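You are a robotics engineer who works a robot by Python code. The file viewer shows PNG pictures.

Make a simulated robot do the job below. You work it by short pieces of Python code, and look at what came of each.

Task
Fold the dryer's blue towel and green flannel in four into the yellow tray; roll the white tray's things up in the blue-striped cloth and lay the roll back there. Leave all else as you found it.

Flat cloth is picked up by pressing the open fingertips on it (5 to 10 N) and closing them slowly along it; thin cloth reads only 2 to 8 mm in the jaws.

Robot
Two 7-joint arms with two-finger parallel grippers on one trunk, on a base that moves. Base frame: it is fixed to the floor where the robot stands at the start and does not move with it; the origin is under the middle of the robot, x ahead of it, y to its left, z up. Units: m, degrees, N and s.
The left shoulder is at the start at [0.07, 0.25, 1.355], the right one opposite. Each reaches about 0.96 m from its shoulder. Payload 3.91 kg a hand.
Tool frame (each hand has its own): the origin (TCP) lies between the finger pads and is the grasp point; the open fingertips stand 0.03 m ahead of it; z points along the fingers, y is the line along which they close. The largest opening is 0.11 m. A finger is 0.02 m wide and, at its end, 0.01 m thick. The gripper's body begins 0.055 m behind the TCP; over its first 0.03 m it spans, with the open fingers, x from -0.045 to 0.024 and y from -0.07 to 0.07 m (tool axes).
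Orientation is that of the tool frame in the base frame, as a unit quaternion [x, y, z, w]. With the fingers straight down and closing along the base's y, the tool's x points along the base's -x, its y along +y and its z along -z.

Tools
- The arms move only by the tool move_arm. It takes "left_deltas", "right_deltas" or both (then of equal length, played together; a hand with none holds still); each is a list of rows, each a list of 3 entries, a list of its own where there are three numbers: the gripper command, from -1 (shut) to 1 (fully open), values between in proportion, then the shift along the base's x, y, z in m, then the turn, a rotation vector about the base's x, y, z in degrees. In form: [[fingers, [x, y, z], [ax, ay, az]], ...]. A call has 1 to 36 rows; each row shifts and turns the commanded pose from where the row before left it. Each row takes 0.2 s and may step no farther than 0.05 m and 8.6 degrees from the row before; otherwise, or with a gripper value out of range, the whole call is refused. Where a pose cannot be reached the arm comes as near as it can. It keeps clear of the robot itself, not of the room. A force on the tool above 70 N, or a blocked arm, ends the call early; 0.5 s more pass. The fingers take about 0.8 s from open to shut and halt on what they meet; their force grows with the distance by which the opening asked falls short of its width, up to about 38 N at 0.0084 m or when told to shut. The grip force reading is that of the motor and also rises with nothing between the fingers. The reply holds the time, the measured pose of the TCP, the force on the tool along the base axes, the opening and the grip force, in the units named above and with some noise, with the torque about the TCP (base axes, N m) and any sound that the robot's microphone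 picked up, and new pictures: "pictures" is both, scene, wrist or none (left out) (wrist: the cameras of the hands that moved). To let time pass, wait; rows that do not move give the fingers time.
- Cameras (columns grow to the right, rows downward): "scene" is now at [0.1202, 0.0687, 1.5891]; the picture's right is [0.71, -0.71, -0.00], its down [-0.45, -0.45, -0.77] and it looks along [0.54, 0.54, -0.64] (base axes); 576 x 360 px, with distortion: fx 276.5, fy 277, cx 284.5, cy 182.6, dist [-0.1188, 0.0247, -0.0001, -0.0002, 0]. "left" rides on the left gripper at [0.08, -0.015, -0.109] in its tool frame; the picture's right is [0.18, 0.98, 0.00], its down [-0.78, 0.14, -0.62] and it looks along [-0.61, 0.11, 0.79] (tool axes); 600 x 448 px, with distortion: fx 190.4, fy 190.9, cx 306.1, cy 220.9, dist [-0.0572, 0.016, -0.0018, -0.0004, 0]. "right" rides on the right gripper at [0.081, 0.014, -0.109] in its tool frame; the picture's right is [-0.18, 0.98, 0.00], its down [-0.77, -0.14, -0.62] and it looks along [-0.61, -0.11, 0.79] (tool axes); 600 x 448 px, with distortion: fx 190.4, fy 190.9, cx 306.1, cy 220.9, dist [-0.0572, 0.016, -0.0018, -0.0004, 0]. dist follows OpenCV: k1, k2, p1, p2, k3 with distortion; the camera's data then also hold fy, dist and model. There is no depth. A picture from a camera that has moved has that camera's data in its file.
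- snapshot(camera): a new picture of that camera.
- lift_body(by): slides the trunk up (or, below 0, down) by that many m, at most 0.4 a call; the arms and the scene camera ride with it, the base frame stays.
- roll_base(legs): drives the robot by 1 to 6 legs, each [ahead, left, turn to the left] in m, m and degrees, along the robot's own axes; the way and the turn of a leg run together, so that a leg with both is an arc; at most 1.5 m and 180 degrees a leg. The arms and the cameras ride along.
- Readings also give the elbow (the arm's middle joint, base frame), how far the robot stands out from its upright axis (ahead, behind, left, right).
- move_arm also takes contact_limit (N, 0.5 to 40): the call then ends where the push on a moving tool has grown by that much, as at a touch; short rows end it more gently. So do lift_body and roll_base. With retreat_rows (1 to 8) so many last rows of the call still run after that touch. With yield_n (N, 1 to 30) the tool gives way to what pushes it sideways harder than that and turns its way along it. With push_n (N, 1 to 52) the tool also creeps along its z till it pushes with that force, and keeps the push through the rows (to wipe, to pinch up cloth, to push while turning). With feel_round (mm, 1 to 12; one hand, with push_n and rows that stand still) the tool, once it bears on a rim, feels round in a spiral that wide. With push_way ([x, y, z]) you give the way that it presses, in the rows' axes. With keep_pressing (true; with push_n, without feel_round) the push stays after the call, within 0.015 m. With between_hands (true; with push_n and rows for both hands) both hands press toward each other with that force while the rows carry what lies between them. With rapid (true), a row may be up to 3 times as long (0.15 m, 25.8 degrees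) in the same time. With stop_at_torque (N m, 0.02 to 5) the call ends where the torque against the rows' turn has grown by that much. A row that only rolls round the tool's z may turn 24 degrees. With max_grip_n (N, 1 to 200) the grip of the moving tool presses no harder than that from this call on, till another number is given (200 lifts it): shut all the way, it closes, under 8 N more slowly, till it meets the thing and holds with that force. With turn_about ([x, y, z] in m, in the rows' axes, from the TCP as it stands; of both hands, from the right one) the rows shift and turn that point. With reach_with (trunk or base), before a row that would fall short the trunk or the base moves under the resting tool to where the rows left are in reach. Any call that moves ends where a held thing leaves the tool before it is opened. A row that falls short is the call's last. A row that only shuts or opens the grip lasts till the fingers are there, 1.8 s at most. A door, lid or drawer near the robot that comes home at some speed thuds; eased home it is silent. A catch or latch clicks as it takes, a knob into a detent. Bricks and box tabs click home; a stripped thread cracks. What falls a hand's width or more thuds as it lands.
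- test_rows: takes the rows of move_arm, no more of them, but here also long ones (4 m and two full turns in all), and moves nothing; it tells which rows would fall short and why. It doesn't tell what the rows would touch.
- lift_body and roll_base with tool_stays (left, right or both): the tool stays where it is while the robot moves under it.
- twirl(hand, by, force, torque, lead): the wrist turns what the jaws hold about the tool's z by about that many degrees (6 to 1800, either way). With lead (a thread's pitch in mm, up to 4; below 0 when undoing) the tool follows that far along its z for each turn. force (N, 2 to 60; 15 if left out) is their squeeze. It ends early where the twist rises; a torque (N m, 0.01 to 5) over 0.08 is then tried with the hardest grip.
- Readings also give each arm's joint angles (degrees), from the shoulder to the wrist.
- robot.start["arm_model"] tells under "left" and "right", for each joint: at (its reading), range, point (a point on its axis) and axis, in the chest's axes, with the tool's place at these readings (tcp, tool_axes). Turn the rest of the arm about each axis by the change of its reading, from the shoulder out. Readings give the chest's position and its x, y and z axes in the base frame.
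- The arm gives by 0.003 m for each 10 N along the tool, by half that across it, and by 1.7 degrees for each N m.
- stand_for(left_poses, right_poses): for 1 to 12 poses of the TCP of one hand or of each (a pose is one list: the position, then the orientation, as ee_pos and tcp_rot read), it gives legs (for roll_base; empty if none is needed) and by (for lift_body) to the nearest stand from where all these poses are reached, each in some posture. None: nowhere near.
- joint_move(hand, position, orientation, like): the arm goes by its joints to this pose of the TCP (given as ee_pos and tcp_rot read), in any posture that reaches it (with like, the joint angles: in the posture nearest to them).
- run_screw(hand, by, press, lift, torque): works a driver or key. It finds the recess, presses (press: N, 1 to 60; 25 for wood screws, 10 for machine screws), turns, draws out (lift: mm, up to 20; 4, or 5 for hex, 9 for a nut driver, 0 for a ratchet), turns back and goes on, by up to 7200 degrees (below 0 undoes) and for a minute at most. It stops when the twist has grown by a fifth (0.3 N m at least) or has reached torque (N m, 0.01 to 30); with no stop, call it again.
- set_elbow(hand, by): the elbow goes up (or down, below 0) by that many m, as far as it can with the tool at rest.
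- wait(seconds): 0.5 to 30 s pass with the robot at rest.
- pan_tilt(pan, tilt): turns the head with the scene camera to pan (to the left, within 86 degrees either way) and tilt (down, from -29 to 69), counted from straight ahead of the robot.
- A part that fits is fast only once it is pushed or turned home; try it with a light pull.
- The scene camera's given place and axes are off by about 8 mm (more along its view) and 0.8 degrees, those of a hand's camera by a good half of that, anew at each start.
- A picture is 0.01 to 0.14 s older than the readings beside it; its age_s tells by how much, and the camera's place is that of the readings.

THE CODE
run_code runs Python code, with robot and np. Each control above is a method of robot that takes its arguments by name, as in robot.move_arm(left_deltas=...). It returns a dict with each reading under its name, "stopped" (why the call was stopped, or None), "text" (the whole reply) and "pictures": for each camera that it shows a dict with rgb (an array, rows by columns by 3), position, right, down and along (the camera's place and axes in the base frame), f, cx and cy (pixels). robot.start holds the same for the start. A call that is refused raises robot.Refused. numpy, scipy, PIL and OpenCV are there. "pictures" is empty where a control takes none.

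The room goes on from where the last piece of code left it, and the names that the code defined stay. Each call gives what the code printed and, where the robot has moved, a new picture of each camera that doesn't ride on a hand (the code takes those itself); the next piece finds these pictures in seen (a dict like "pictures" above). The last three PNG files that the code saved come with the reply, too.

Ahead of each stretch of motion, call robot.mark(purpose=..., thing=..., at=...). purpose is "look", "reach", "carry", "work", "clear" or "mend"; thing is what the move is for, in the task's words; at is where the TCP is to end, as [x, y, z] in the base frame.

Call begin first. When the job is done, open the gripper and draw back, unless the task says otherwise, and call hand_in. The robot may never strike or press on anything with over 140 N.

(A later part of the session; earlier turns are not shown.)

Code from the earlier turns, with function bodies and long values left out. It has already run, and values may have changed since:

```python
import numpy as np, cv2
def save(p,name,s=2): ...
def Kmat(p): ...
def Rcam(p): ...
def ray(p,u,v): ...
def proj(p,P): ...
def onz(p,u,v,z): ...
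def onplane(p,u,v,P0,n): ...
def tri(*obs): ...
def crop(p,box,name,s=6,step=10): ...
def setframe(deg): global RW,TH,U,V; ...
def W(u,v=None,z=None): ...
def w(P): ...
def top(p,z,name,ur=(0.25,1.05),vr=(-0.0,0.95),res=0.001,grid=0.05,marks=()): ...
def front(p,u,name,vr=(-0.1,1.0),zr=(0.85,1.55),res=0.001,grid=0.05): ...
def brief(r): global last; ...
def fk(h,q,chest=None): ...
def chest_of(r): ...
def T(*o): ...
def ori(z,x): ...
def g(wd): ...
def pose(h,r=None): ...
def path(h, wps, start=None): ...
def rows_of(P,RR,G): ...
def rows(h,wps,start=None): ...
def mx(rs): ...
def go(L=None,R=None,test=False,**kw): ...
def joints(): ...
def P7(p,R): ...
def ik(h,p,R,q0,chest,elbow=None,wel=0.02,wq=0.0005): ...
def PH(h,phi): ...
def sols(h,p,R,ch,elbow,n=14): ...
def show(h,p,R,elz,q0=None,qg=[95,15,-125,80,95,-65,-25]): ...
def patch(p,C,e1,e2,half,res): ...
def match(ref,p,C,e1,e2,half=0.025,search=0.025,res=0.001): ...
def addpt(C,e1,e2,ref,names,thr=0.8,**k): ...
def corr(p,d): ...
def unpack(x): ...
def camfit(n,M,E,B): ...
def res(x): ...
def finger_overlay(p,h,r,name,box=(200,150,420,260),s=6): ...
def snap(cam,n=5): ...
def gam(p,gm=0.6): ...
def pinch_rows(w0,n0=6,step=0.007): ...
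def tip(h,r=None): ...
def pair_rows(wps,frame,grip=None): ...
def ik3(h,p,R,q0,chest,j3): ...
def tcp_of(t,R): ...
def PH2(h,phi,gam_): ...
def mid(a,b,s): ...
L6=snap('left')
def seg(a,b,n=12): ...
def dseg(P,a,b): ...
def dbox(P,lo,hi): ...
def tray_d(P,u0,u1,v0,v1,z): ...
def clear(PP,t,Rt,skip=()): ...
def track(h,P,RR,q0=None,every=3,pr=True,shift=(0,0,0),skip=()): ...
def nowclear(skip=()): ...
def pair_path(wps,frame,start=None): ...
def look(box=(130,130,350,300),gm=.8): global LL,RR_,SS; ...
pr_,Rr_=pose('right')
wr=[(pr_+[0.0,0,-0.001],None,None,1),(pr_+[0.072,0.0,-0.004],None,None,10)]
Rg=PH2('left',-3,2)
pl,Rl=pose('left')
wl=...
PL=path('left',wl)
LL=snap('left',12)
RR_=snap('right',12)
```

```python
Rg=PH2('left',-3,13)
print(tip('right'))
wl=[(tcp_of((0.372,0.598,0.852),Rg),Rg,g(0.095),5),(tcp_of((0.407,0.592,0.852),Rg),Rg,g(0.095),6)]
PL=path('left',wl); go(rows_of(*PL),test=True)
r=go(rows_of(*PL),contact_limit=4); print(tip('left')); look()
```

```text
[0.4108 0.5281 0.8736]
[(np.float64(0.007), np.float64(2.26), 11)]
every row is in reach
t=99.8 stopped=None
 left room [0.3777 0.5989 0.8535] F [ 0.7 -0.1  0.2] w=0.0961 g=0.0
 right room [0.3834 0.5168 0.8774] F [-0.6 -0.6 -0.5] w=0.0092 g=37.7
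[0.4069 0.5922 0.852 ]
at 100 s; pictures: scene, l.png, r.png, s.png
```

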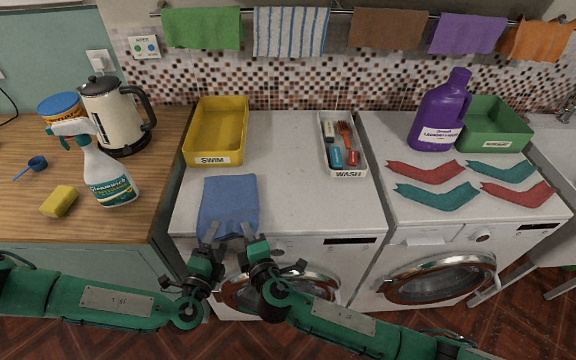

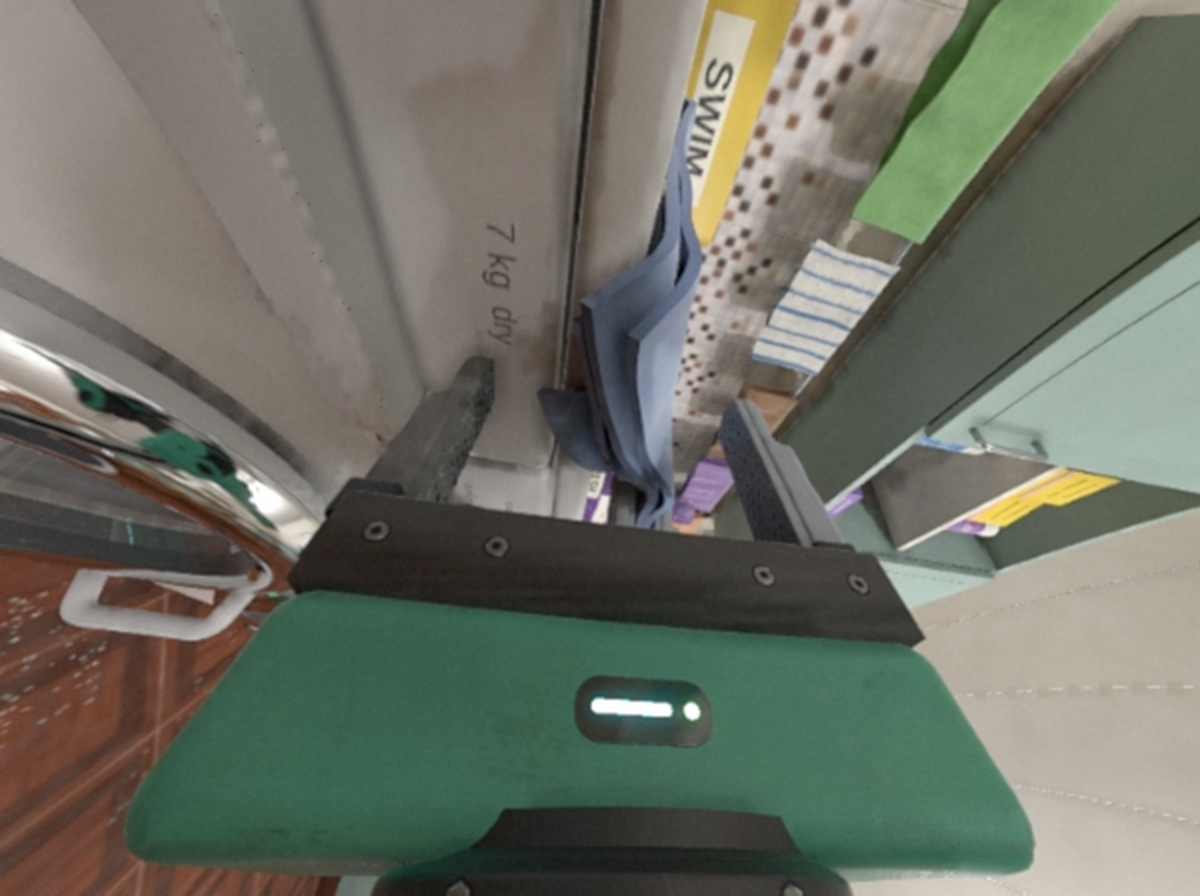

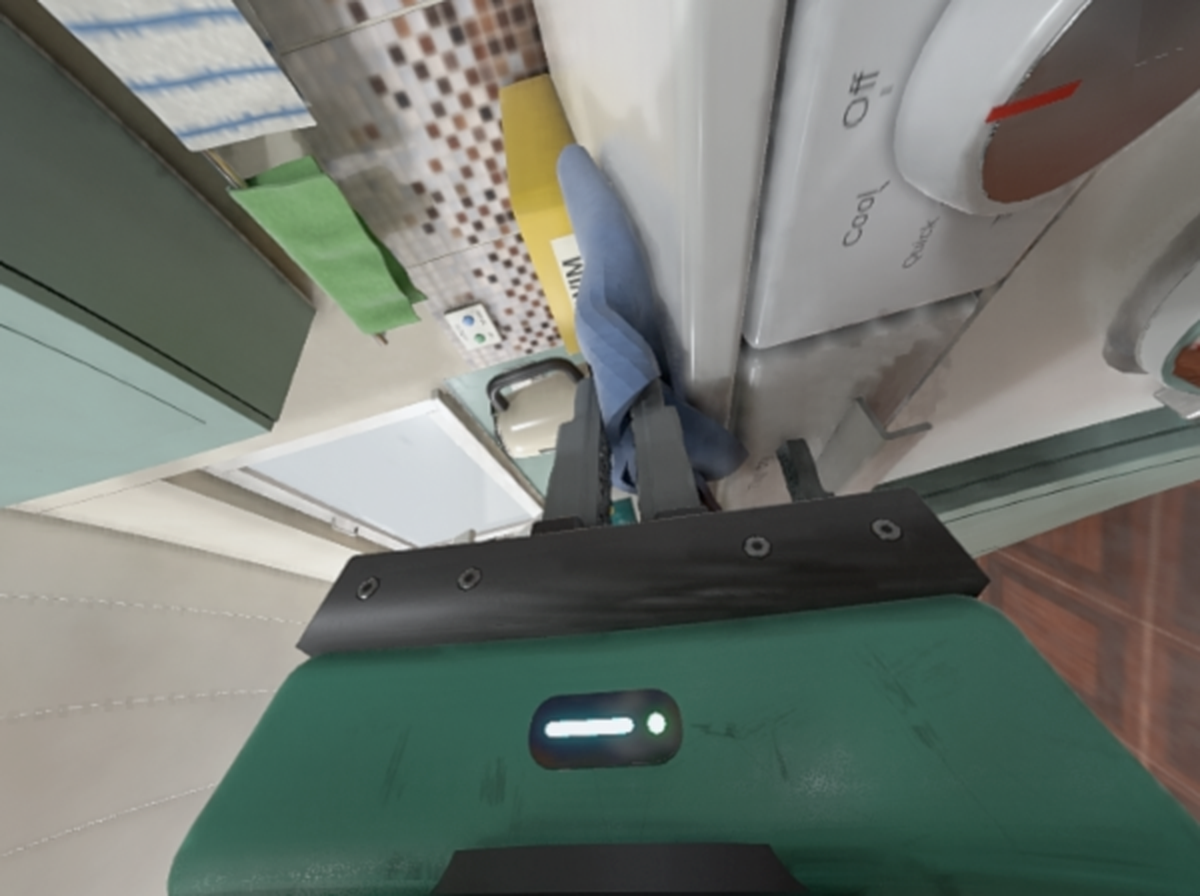

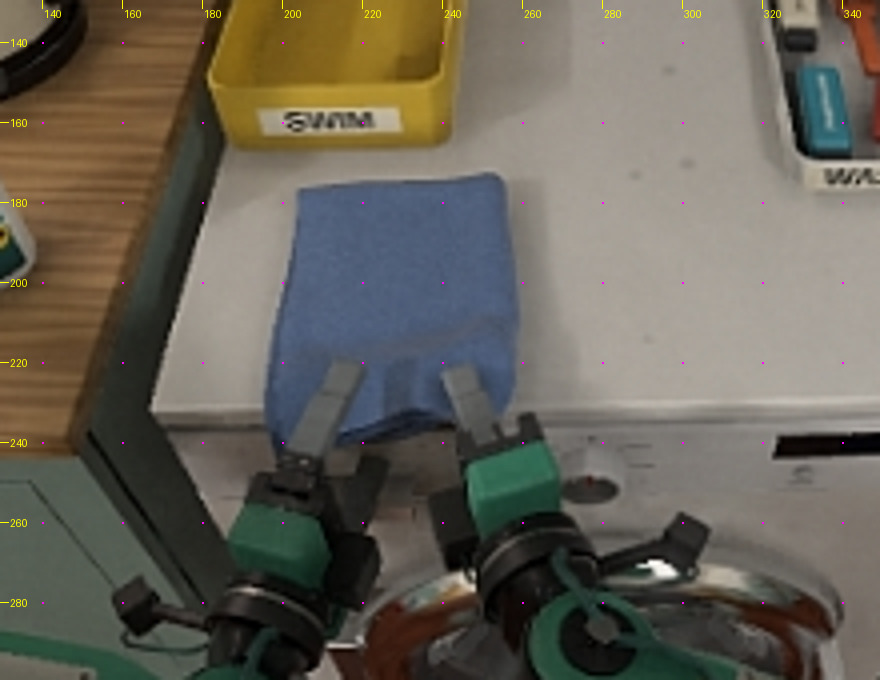

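```python
print('curl corner',T((LL,269.5,196),(RR_,373,227)))
def lowpad(u,v,zp,wd): return tcp_of((u,v,zp+wd/2),Rg)
wl=[(lowpad(0.406,0.592,0.818,0.08),Rg,g(0.08),3),(lowpad(0.396,0.598,0.835,0.06),Rg,g(0.06),3),(lowpad(0.393,0.606,0.853,0.04),Rg,g(0.04),3),(lowpad(0.407,0.607,0.855,0.036),Rg,g(0.036),3)]
r=go(rows('left',wl)); print(tip('left')); look()
crop(gam(LL,.6),(255,95,375,270),'s.png',6)
```

```text
curl corner (array([0.3969, 0.594 , 0.819 ]), [0.0039, 0.0039])
t=102.5 stopped=None
 left room [0.3782 0.6137 0.8745] F [ 0.7 -0.1  0.1] w=0.0370 g=0.0
 right room [0.3834 0.5169 0.8774] F [-0.4 -0.5 -0.5] w=0.0092 g=37.9
[0.4074 0.6069 0.873 ]
at 103 s; pictures: scene, l.png, r.png, s.png
```

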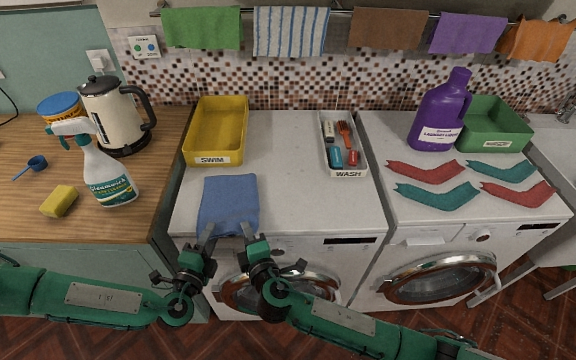

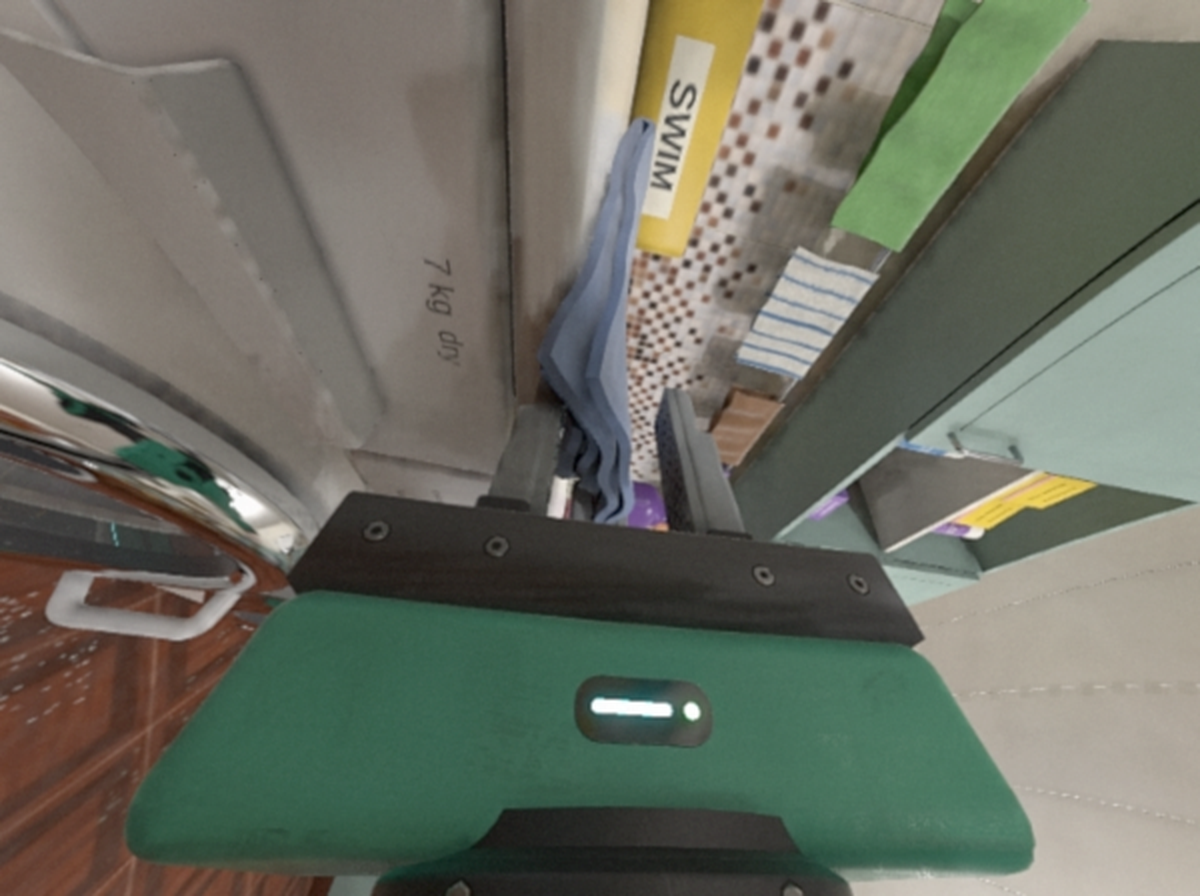

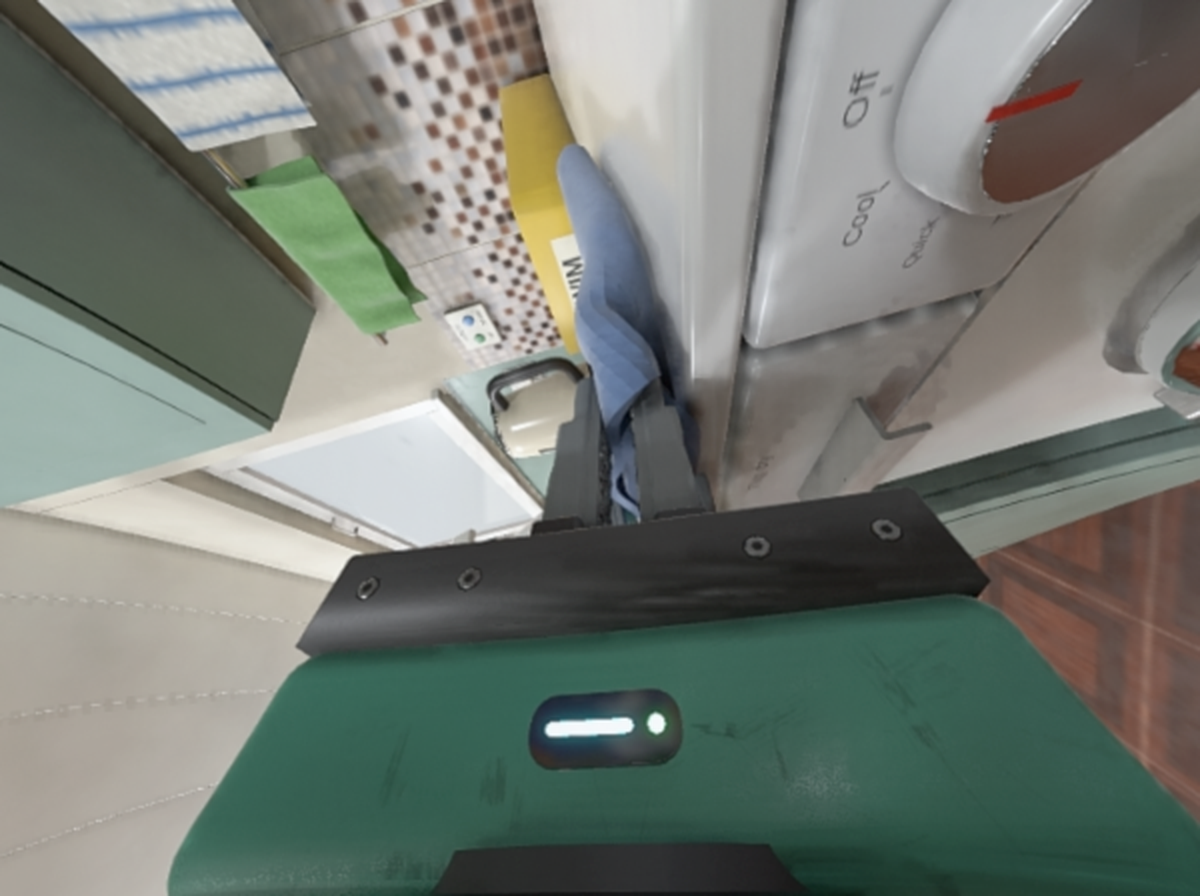

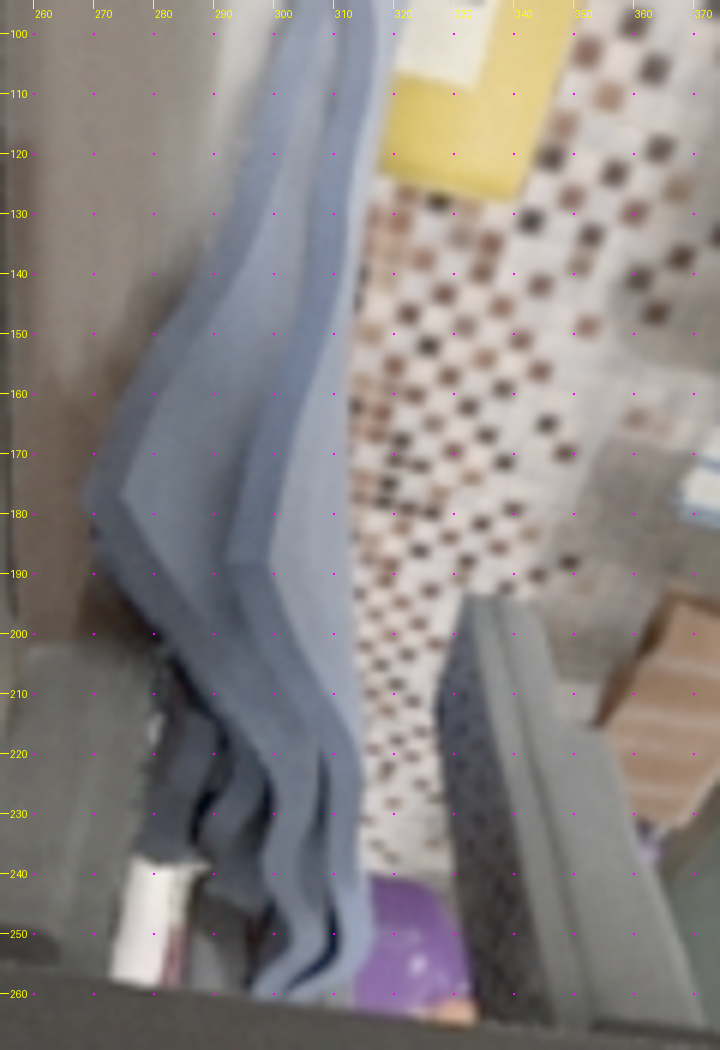

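```python
wl=[(tcp_of((0.409,0.604,0.873),Rg),Rg,g(0.012),3),(None,None,-1,1),(None,None,-1,1)]
r=go(rows('left',wl))
tl,tr=tip('left'),tip('right'); print(tl,tr); hs=(tl[1]-tr[1])/2
FR={'left':np.array([0,0,0.0]),'right':np.zeros(3),'toe':(13,22),'cur':[(tl[0]+tr[0])/2,(tl[1]+tr[1])/2,(tl[2]+tr[2])/2,0,-6,hs]}
wA=[((0.43,0.57,0.93),0,-15,hs,4),((0.48,0.59,1.06),0,-28,hs,6),((0.525,0.635,1.135),0,-28,hs,5)]
Lr,Rr,end=pair_rows(wA,FR); go(Lr,Rr,test=True)
robot.mark(purpose='carry',thing='blue towel',at=list(W(0.5,0.675,1.15)))
r=go(Lr,Rr); FR['cur']=list(end); joints(); nowclear(); look((130,70,290,220))
```

```text
t=103.8 stopped=None
 left room [0.3796 0.6108 0.8738] F [ 0.8 -0.1  0.1] w=0.0092 g=38.0
 right room [0.3833 0.5169 0.8774] F [-0.3 -0.5 -0.5] w=0.0092 g=38.2
[0.4088 0.6041 0.8722] [0.4108 0.5281 0.8734]
[(np.float64(0.0268), np.float64(5.05), 15), (np.float64(0.0267), np.float64(2.84), 15)]
every row is in reach
t=108.0 stopped=None
 left room [0.4991 0.6796 1.149 ] F [ 0.7 -0.1 -0.3] w=0.0089 g=38.3
 right room [0.5006 0.5862 1.1476] F [-0.1 -0.7 -0.8] w=0.0089 g=37.8
left [96.0, 65.5, -98.4, 127.3, 32.3, -50.9, -11.8] elbow [0.1413 1.0372 1.263 ]
right [50.8, -4.7, -52.9, 103.1, 2.2, -82.1, -40.0] elbow [0.2664 0.2287 1.005 ]
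chest [-0.1128  0.4352  1.2466]
left [(0.071, 'cam', 'spray'), (0.136, 'neck', 'spray'), (0.141, 'body', 'spray')]
right [(0.141, 'upper', 'dryer'), (0.146, 'fore', 'dryer'), (0.225, 'body', 'cabinet')]
at 109 s; pictures: scene, l.png, r.png, s.png
```

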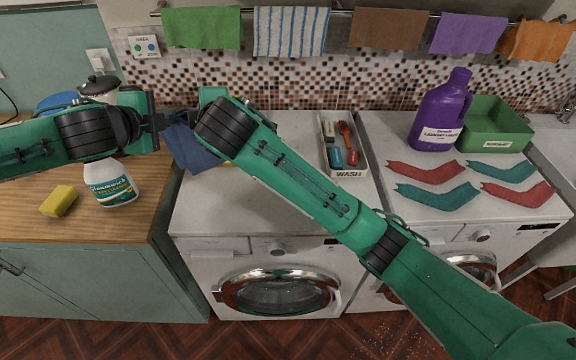

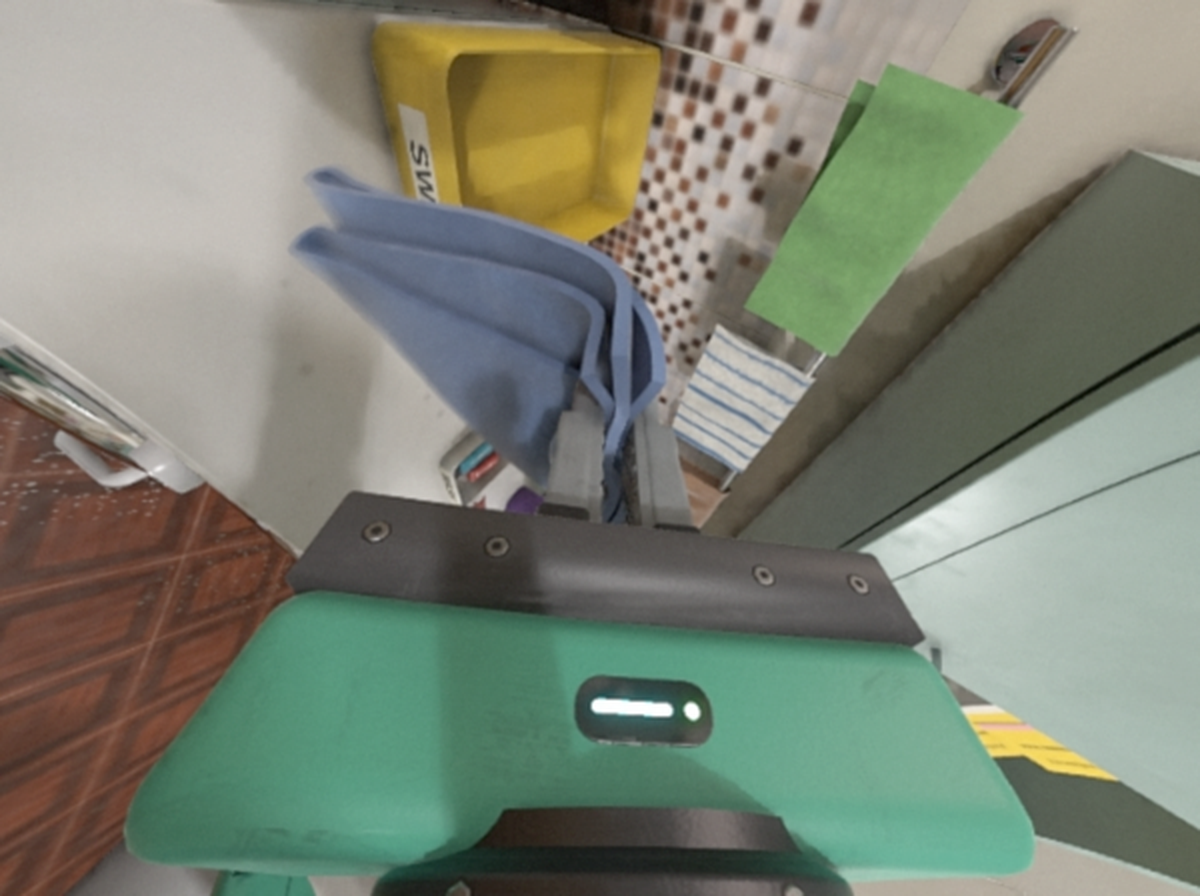

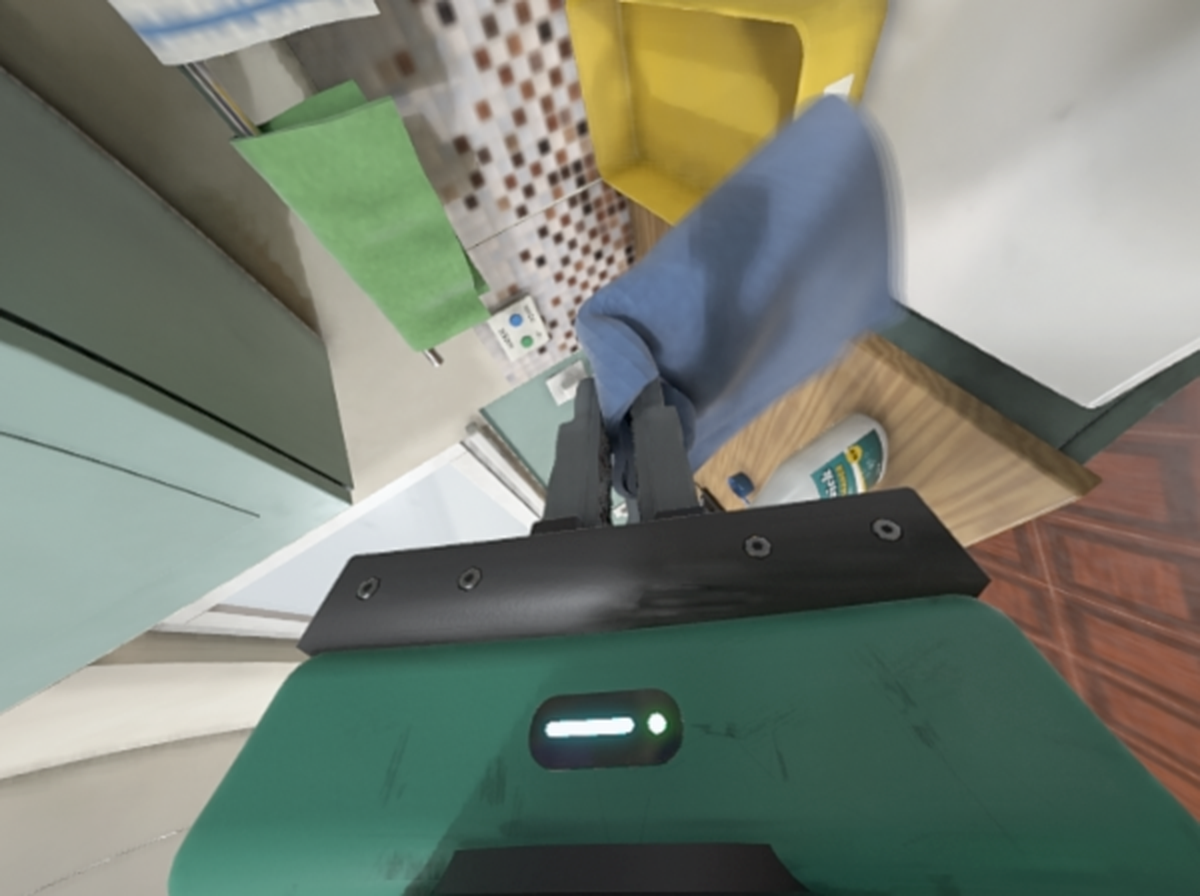

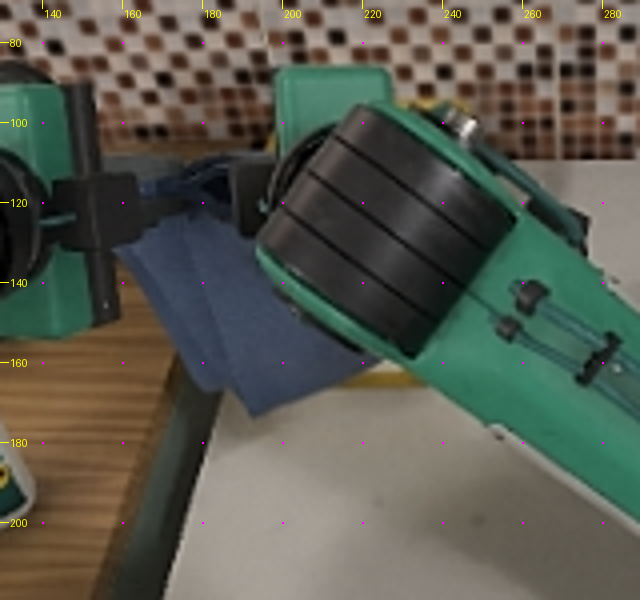

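```python
print('tubes',T((SS,193,173),(LL,146,123)),T((SS,181,167),(LL,153,89)))
VT=0.643
wB=[((0.78,VT,1.115),0,-22,hs,6),((0.893,VT,1.06),0,-15,hs,6),((0.865,VT,1.01),0,-22,hs,4),((0.79,VT,0.935),0,-45,hs,6),((0.725,VT,0.885),0,-66,hs,7)]
for dz in (0.0,0.05):
  sh=np.array([0.135,0.0,dz]); F2=dict(FR); F2['cur']=list(np.array(FR['cur'])+np.r_[0.135,0,0,0,0,0]); oB,_=pair_path(wB,F2,start=1)
  for elz in (1.45,):
    ch=chest_of(last); ch=(ch[0]+[0,0,dz],ch[1])
    q,e,a,el=ik('left',*pose('left'),last['left_joint angles'],ch,elz+dz); print(q,e,el)
    track('left',*oB['left'],q0=q,shift=sh,every=4)
  o=track('right',*oB['right'],shift=sh,every=6)
```

```text
tubes (array([0.5169, 0.6669, 0.953 ]), [0.0085, 0.0085]) (array([0.5298, 0.6989, 0.9637]), [0.0074, 0.0074])
[ 134.8844   51.867  -146.9993  126.6272   18.8972  -38.6101   21.3357] 1.2454280274252633e-05 [0.1508 0.9888 1.4151]
left 4 [ 125   48 -141  113   12  -34   25] 0.000 el [0.33 0.97 1.39] [(0.072, 'fore', 'spray'), (0.089, 'cam', 'spray')]
left 8 [ 112   43 -133   97    1  -30   30] 0.000 el [0.38 0.94 1.34] [(0.036, 'cam', 'kettle'), (0.042, 'fore', 'spray')]
left 12 [  98   39 -124   81  -12  -26   36] 0.000 el [0.41 0.92 1.28] [(0.004, 'fore', 'spray'), (0.011, 'cam', 'kettle')]
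left 16 [  99   39 -129   84   -6  -25   35] 0.000 el [0.41 0.92 1.28] [(-0.007, 'fore', 'spray'), (0.011, 'cam', 'kettle')]
left 20 [ 106   35 -143   89   11  -20   33] 0.000 el [0.42 0.9  1.33] [(0.009, 'fore', 'spray'), (0.016, 'cam', 'kettle')]
left 24 [ 109   33 -147   90   50  -15    3] 0.000 el [0.42 0.89 1.34] [(0.015, 'body', 'yellow'), (0.015, 'fore', 'spray')]
left 28 [ 107   34 -145   90   89  -19  -34] 0.000 el [0.42 0.9  1.33] [(0.01, 'fore', 'spray'), (0.014, 'body', 'yellow')]
left 29 [ 106   35 -144   90   94  -22  -39] 0.000 el [0.42 0.9  1.33] [(0.006, 'fore', 'spray'), (0.016, 'body', 'yellow')]
  worst (-0.007, 'fore', 'spray')
right 6 [ 56  -6 -52  81   2 -61 -42] 0.000 el [0.42 0.23 1.03] [(0.113, 'upper', 'dryer'), (0.118, 'fore', 'dryer')]
right 12 [ 60 -11 -51  52  -5 -33 -39] 0.000 el [0.43 0.27 1.06] [(0.023, 'body', 'green'), (0.027, 'body', 'striped')]
right 18 [ 54  -8 -52  59   5 -44 -43] 0.000 el [0.41 0.25 1.03] [(0.035, 'body', 'yellow'), (0.059, 'body', 'striped')]
right 24 [ 51  -8 -51  64  21 -62 -46] 0.000 el [0.4  0.25 1.01] [(0.012, 'body', 'yellow'), (0.06, 'neck', 'yellow')]
right 29 [ 49  -9 -48  64  29 -72 -46] 0.000 el [0.39 0.26 1.  ] [(0.013, 'body', 'yellow'), (0.046, 'neck', 'yellow')]
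  worst (0.01, 'body', 'yellow')
[ 127.198    51.3272 -147.      125.8154    8.4376  -41.1535   28.061 ] 2.0112296785536264e-05 [0.1739 0.9862 1.4396]
left 4 [ 118   47 -141  112    2  -36   32] 0.000 el [0.35 0.97 1.42] [(0.076, 'fore', 'spray'), (0.089, 'cam', 'spray')]
left 8 [ 106   42 -134   95   -8  -31   38] 0.000 el [0.39 0.94 1.37] [(0.036, 'cam', 'kettle'), (0.052, 'fore', 'spray')]
left 12 [  94   37 -125   78  -21  -28   45] 0.000 el [0.42 0.91 1.31] [(0.011, 'cam', 'kettle'), (0.02, 'fore', 'spray')]
left 16 [  94   37 -129   81  -16  -27   44] 0.000 el [0.42 0.91 1.3 ] [(0.007, 'fore', 'spray'), (0.011, 'cam', 'kettle')]
left 20 [ 100   34 -142   85    1  -21   42] 0.000 el [0.43 0.89 1.34] [(0.016, 'cam', 'kettle'), (0.018, 'fore', 'spray')]
left 24 [ 103   32 -147   87   35  -14   17] 0.000 el [0.43 0.88 1.36] [(0.015, 'body', 'yellow'), (0.025, 'fore', 'spray')]
left 28 [ 102   32 -147   86   83  -15  -28] 0.000 el [0.43 0.88 1.35] [(0.014, 'body', 'yellow'), (0.023, 'fore', 'spray')]
left 29 [ 101   33 -145   86   90  -17  -35] 0.000 el [0.43 0.89 1.35] [(0.016, 'body', 'yellow'), (0.019, 'fore', 'spray')]
  worst (0.006, 'fore', 'spray')
right 6 [ 52  -5 -54  80  -1 -56 -40] 0.000 el [0.41 0.23 1.06] [(0.121, 'body', 'cabinet'), (0.124, 'body', 'green')]
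right 12 [ 58 -11 -52  47 -12 -28 -34] 0.000 el [0.42 0.27 1.1 ] [(0.023, 'body', 'green'), (0.027, 'body', 'striped')]
right 18 [ 52  -9 -54  54   2 -38 -40] 0.000 el [0.41 0.26 1.07] [(0.035, 'body', 'yellow'), (0.059, 'body', 'striped')]
right 24 [ 49  -8 -53  60  20 -56 -45] 0.000 el [0.39 0.25 1.05] [(0.012, 'body', 'yellow'), (0.06, 'neck', 'yellow')]
right 29 [ 48  -9 -51  59  29 -65 -47] 0.000 el [0.39 0.26 1.04] [(0.013, 'body', 'yellow'), (0.046, 'neck', 'yellow')]
  worst (0.01, 'body', 'yellow')
at 109 s; pictures: none, as the robot has not moved
```

```python
VT=0.640
wB=[((0.78,VT,1.115),0,-22,hs,6),((0.893,VT,1.06),0,-15,hs,6),((0.865,VT,1.01),0,-22,hs,4),((0.79,VT,0.935),0,-45,hs,6),((0.725,VT,0.885),0,-66,hs,7)]
sh=np.array([0.135,0.0,0]); F2=dict(FR); F2['cur']=list(np.array(FR['cur'])+np.r_[0.135,0,0,0,0,0]); oB,_=pair_path(wB,F2,start=1)
ch=chest_of(last)
for j3 in (-15,5):
    q=np.array(last['left_joint angles'])
    for jj in np.linspace(q[2],j3,6): q,e,P=ik3('left',*pose('left'),q,ch,jj)
    print(q,e,P[3])
    track('left',*oB['left'],q0=q,shift=sh,every=4)
```

```text
[ 31.6514  35.252  -15.     126.6374  31.4424 -79.1476 -60.1458] 2.3044040472535964e-11 [0.1464 0.9075 0.9762]
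left 4 [ 35  32 -18 113  29 -68 -66] 0.000 el [0.31 0.89 0.98] [(0.013, 'fore', 'spray'), (0.041, 'upper', 'counter')]
left 8 [ 39  27 -21  97  26 -53 -72] 0.000 el [0.33 0.86 0.98] [(-0.004, 'fore', 'spray'), (0.026, 'upper', 'counter')]
left 12 [ 42  23 -23  81  26 -38 -78] 0.000 el [0.35 0.83 0.99] [(-0.004, 'fore', 'spray'), (0.014, 'cam', 'kettle')]
left 16 [ 38  24 -23  84  27 -43 -76] 0.000 el [0.33 0.84 0.97] [(-0.003, 'fore', 'spray'), (0.014, 'cam', 'kettle')]
left 20 [ 36  27 -24  89  31 -58 -73] 0.000 el [0.32 0.85 0.96] [(-0.003, 'fore', 'spray'), (0.018, 'cam', 'kettle')]
left 24 [ 35  28 -25  91  37 -71 -70] 0.000 el [0.31 0.86 0.97] [(-0.006, 'fore', 'spray'), (0.015, 'body', 'yellow')]
left 28 [ 35  29 -26  90  41 -81 -68] 0.000 el [0.31 0.86 0.97] [(-0.007, 'fore', 'spray'), (0.014, 'body', 'yellow')]
left 29 [ 35  29 -26  90  42 -83 -68] 0.000 el [0.31 0.86 0.97] [(-0.007, 'fore', 'spray'), (0.016, 'body', 'yellow')]
  worst (-0.008, 'fore', 'spray')
[ 28.8028   4.3077   5.     126.6383  18.9993 -93.7201 -90.3411] 9.876028787194864e-10 [0.1649 0.7124 0.9068]
left 4 [ 32   4   4 113  19 -80 -95] 0.000 el [0.32 0.71 0.92] [(0.032, 'upper', 'counter'), (0.034, 'fore', 'counter')]
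left 8 [  36    4    4   97   20  -64 -100] 0.000 el [0.34 0.71 0.93] [(0.027, 'upper', 'counter'), (0.032, 'fore', 'counter')]
left 12 [  39    4    3   81   24  -48 -107] 0.000 el [0.36 0.71 0.95] [(0.014, 'cam', 'kettle'), (0.027, 'upper', 'counter')]
left 16 [  35    3    3   84   22  -53 -104] 0.000 el [0.33 0.71 0.93] [(0.014, 'cam', 'kettle'), (0.028, 'fore', 'counter')]
left 20 [ 31   4   3  89  19 -69 -98] 0.000 el [0.32 0.71 0.92] [(0.018, 'cam', 'kettle'), (0.027, 'fore', 'counter')]
left 24 [ 30   4   3  91  17 -83 -94] 0.000 el [0.31 0.71 0.91] [(0.015, 'body', 'yellow'), (0.024, 'fore', 'counter')]
left 28 [ 30   4   3  90  17 -94 -91] 0.000 el [0.31 0.71 0.91] [(0.014, 'body', 'yellow'), (0.022, 'fore', 'counter')]
left 29 [ 30   4   2  90  17 -96 -91] 0.000 el [0.31 0.71 0.91] [(0.016, 'body', 'yellow'), (0.022, 'fore', 'counter')]
  worst (0.01, 'body', 'yellow')
at 109 s; pictures: none, as the robot has not moved
```

```python
robot.mark(purpose='carry',thing='blue towel',at=list(W(0.635,0.68,1.15)))
r=robot.set_elbow(hand='left',by=-0.37); brief(r); joints(); nowclear()
```

```text
t=112.2 stopped=None
 left room [0.4989 0.6803 1.1485] F [ 1.  -0.2  0. ] w=0.0089 g=38.1
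 right room [0.5003 0.587  1.1476] F [-0.1  0.  -1. ] w=0.0089 g=38.2
left [28.5, 7.7, 2.9, 127.4, 20.6, -92.8, -86.7] elbow [0.1614 0.7362 0.908 ]
right [50.9, -4.8, -52.9, 102.9, 2.2, -82.1, -40.0] elbow [0.2668 0.2297 1.006 ]
chest [-0.1128  0.4347  1.2465]
left [(0.071, 'cam', 'spray'), (0.136, 'neck', 'spray'), (0.141, 'body', 'spray')]
right [(0.141, 'upper', 'dryer'), (0.146, 'fore', 'dryer'), (0.225, 'body', 'cabinet')]
at 112 s; pictures: scene
```

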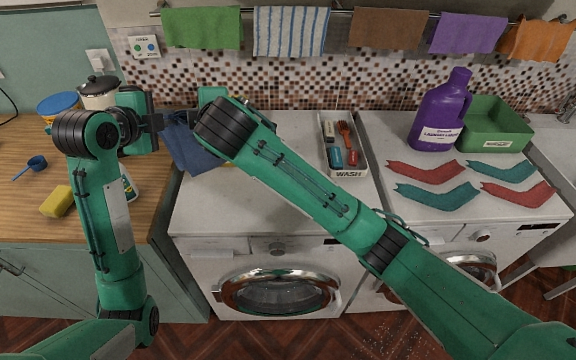

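```python
robot.mark(purpose='carry',thing='blue towel',at=list(W(0.635,0.68,1.19)))
r=robot.lift_body(by=0.04); 
r=robot.roll_base(legs=[[0.137,0.0,0.0]]); brief(r); joints(); nowclear()
tl,tr=tip('left'),tip('right'); print(tl,tr); FR['cur']=[(tl[0]+tr[0])/2,(tl[1]+tr[1])/2,(tl[2]+tr[2])/2,0,-28,hs]
wB=[((0.78,VT,1.135),0,-22,hs,6),((0.885,VT,1.075),0,-15,hs,7)]
wC=[((0.865,VT,1.01),0,-22,hs,4),((0.79,VT,0.935),0,-45,hs,6),((0.725,VT,0.885),0,-66,hs,7)]
oB,_=pair_path(wB+wC,FR)
for h in('left','right'): track(h,*oB[h],every=6)
Lr,Rr,end=pair_rows(wB+wC,FR); go(Lr,Rr,test=True)
```

```text
t=115.4 stopped=None
 left room [0.6379 0.6779 1.1888] F [ 0.8 -0.2  0. ] w=0.0089 g=37.7
 right room [0.6386 0.5842 1.1877] F [ 0.  -0.2 -1. ] w=0.0089 g=37.9
left [28.6, 7.5, 3.0, 127.4, 20.5, -93.0, -86.8] elbow [0.302  0.733  0.9469]
right [51.1, -4.7, -53.0, 103.0, 2.3, -82.3, -39.8] elbow [0.4061 0.227  1.046 ]
chest [0.0259 0.4333 1.2856]
left [(0.039, 'upper', 'counter'), (0.044, 'fore', 'counter'), (0.075, 'upper', 'dryer')]
right [(0.097, 'body', 'cabinet'), (0.125, 'upper', 'dryer'), (0.13, 'fore', 'dryer')]
[0.6638 0.6711 1.1752] [0.6633 0.5954 1.1748]
left 6 [ 31   7   2 106  20 -70 -95] 0.000 el [0.32 0.73 0.96] [(0.036, 'upper', 'counter'), (0.041, 'fore', 'counter')]
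left 12 [  36    6    1   84   24  -47 -104] 0.000 el [0.34 0.72 0.98] [(0.019, 'cam', 'kettle'), (0.038, 'upper', 'counter')]
left 18 [  31    6    1   83   23  -50 -102] 0.000 el [0.32 0.72 0.95] [(0.014, 'cam', 'kettle'), (0.037, 'fore', 'counter')]
left 24 [ 27   7   0  88  20 -75 -94] 0.000 el [0.3  0.72 0.94] [(0.023, 'body', 'yellow'), (0.029, 'cam', 'kettle')]
left 30 [ 27   7   0  88  20 -91 -89] 0.000 el [0.29 0.73 0.94] [(0.016, 'body', 'yellow'), (0.031, 'fore', 'counter')]
  worst (0.01, 'body', 'yellow')
right 6 [ 54  -5 -53  81   1 -59 -41] 0.000 el [0.42 0.23 1.06] [(0.101, 'body', 'cabinet'), (0.121, 'fore', 'cabinet')]
right 12 [ 58  -9 -52  55  -7 -35 -38] 0.000 el [0.43 0.26 1.09] [(0.035, 'body', 'green'), (0.035, 'body', 'striped')]
right 18 [ 53  -9 -53  54  -1 -37 -39] 0.000 el [0.41 0.26 1.06] [(0.042, 'body', 'yellow'), (0.048, 'body', 'striped')]
right 24 [ 49  -8 -53  62  18 -55 -45] 0.000 el [0.4  0.25 1.04] [(0.016, 'body', 'yellow'), (0.064, 'neck', 'yellow')]
right 30 [ 47  -9 -50  61  29 -67 -46] 0.000 el [0.39 0.25 1.03] [(0.016, 'body', 'yellow'), (0.046, 'neck', 'yellow')]
  worst (0.013, 'body', 'yellow')
[(np.float64(0.0218), np.float64(4.35), 30), (np.float64(0.0222), np.float64(4.35), 30)]
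every row is in reach
at 116 s; pictures: scene
```

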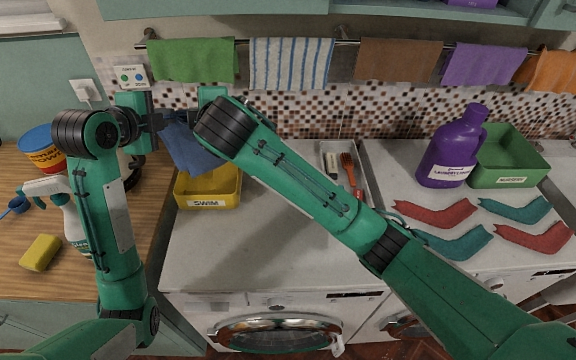

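```python
robot.mark(purpose='carry',thing='blue towel',at=list(W(0.855,0.685,1.085)))
Lr,Rr,end=pair_rows(wB,FR)
r=go(Lr[:7],Rr[:7]); joints(); nowclear()
t,Rt,PP,A=fk('left',last['left_joint angles'],chest_of(last))
if clear(w(PP),w(t),Rt)[0][0]>0.02 and last['left_joint angles'][1]<14:
    r=go(Lr[7:],Rr[7:]); FR['cur']=list(end); joints(); nowclear()
look((130,70,290,220))
```

```text
t=119.1 stopped=None
 left room [0.7701 0.6845 1.1381] F [ 0.8 -0.2 -0.2] w=0.0089 g=38.1
 right room [0.7717 0.5906 1.1374] F [-0.2 -0.6 -0.7] w=0.0092 g=38.3
left [31.4, 6.3, 2.0, 103.9, 20.3, -67.0, -95.5] elbow [0.3188 0.7235 0.9567]
right [54.3, -5.0, -52.4, 79.1, 0.1, -56.6, -41.4] elbow [0.4184 0.2286 1.064 ]
chest [0.0268 0.4336 1.2858]
left [(0.037, 'upper', 'counter'), (0.042, 'fore', 'counter'), (0.069, 'fore', 'spray')]
right [(0.106, 'body', 'cabinet'), (0.112, 'body', 'green'), (0.112, 'body', 'striped')]
t=120.8 stopped=None
 left room [0.8577 0.685  1.0826] F [ 0.8 -0.2 -0.1] w=0.0089 g=38.1
 right room [0.8585 0.5906 1.0817] F [-0.2 -0.2 -0.8] w=0.0089 g=37.6
left [35.3, 6.3, 0.1, 83.7, 24.6, -45.5, -103.4] elbow [0.3396 0.7223 0.973 ]
right [56.9, -9.1, -51.9, 55.6, -7.8, -34.2, -37.8] elbow [0.4256 0.2569 1.0821]
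chest [0.0277 0.4337 1.2858]
left [(0.018, 'cam', 'kettle'), (0.035, 'upper', 'counter'), (0.039, 'body', 'green')]
right [(0.035, 'body', 'green'), (0.035, 'body', 'striped'), (0.046, 'cam', 'striped')]
at 121 s; pictures: scene, l.png, r.png, s.png
```

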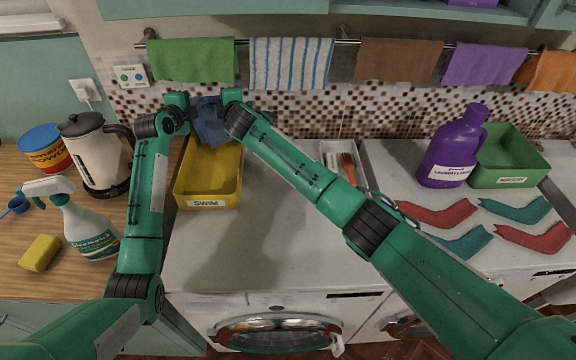

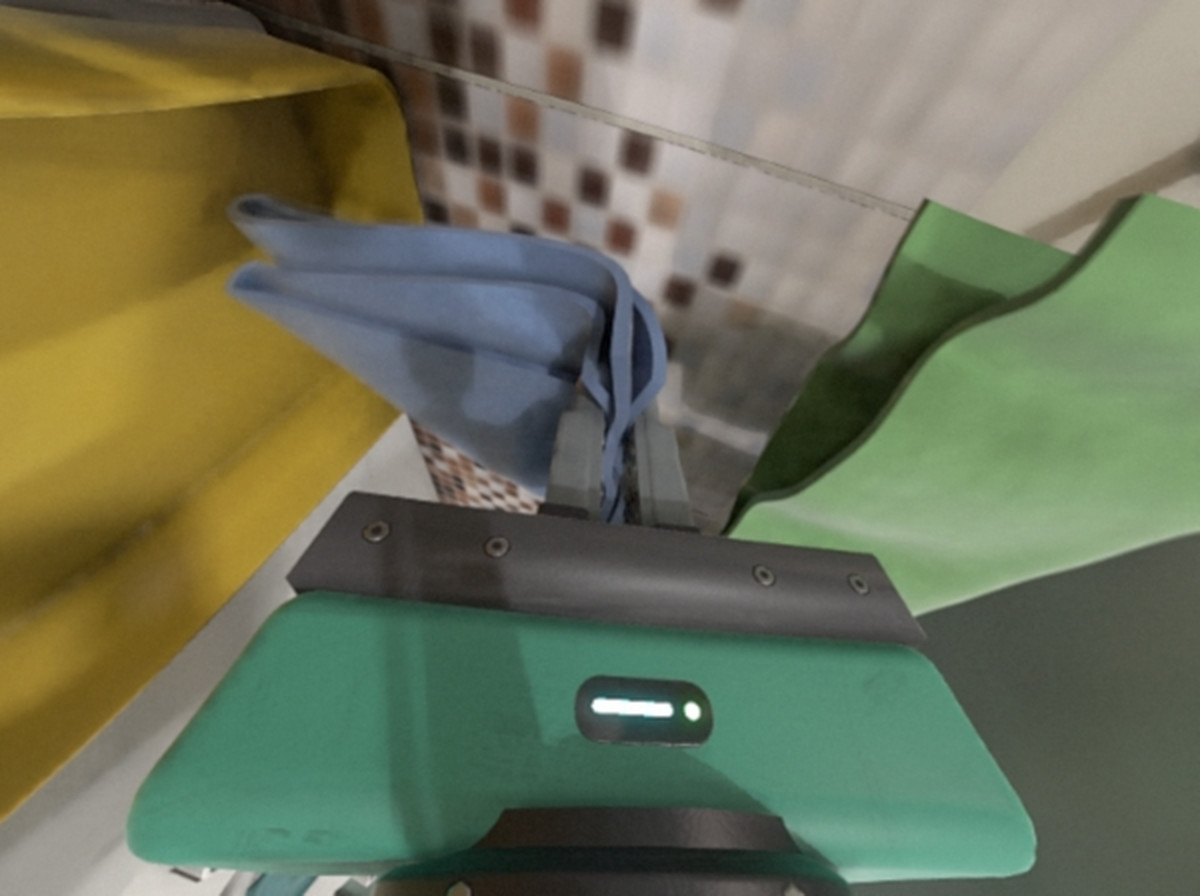

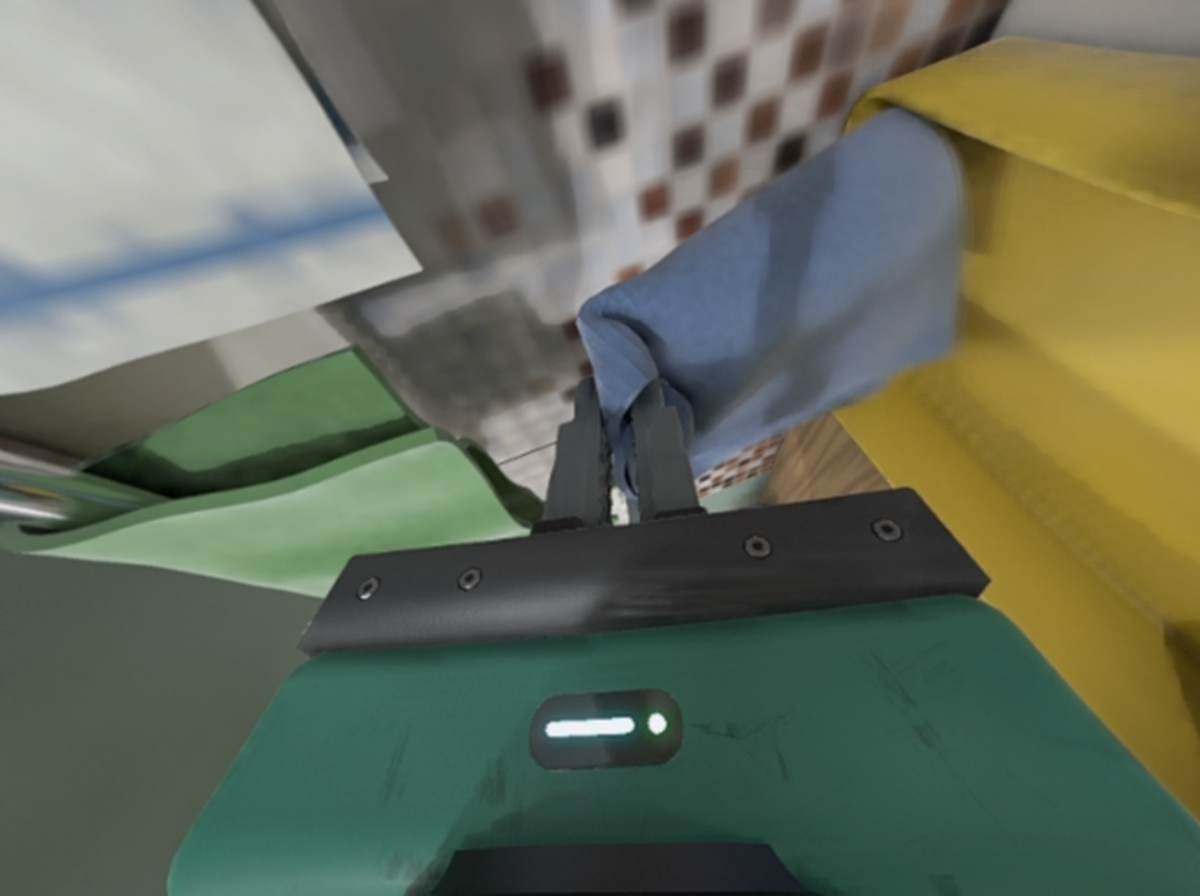

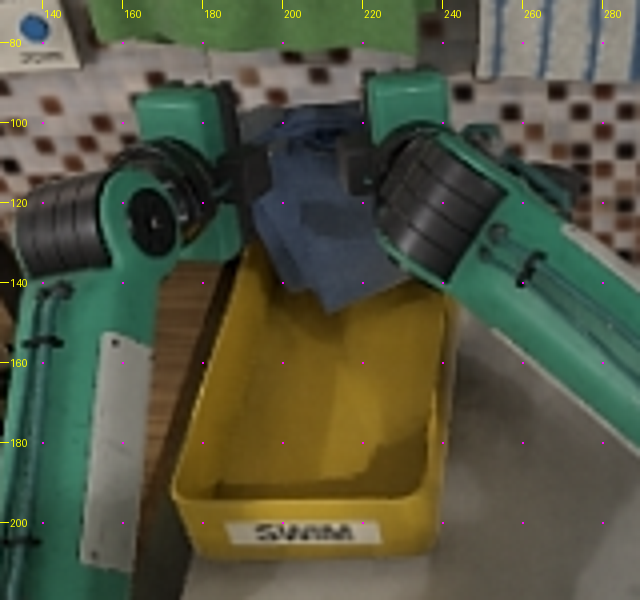

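```python
SS=snap('scene',2); LL=snap('left',2); RR_=snap('right',2)
crop(gam(SS,.7),(170,90,260,210),'s.png',8); crop(gam(RR_,.8),(280,0,600,260),'r.png',3,20); crop(gam(LL,.8),(60,0,360,260),'l.png',3,20)
print('near tube',T((SS,211.5,147),(LL,115,143),(RR_,477,177)),'far tube',T((SS,200,141),(LL,114,105)))
for u in (0.91,0.93,0.95): print(u,w(onplane(RR_,445,55,W(u,0,0),U)))
print('right rim',w(onz(RR_,500,76,0.92)),w(onz(RR_,436,50,0.92)),'left rim',w(onz(LL,60,56,0.92)),w(onz(LL,190,36,0.92)))
```

```text
near tube (array([0.877 , 0.6663, 0.8892]), [0.0098, 0.0038, 0.0097]) far tube (array([0.884 , 0.7053, 0.9156]), [0.0064, 0.0064])
0.91 [0.91   0.5433 0.9567]
0.93 [0.93   0.5544 0.9349]
0.95 [0.95   0.5655 0.9131]
right rim [0.8902 0.5593 0.92  ] [0.9554 0.5616 0.92  ] left rim [0.8624 0.7399 0.92  ] [0.9696 0.7441 0.92  ]
at 123 s; pictures: s.png, r.png, l.png
```

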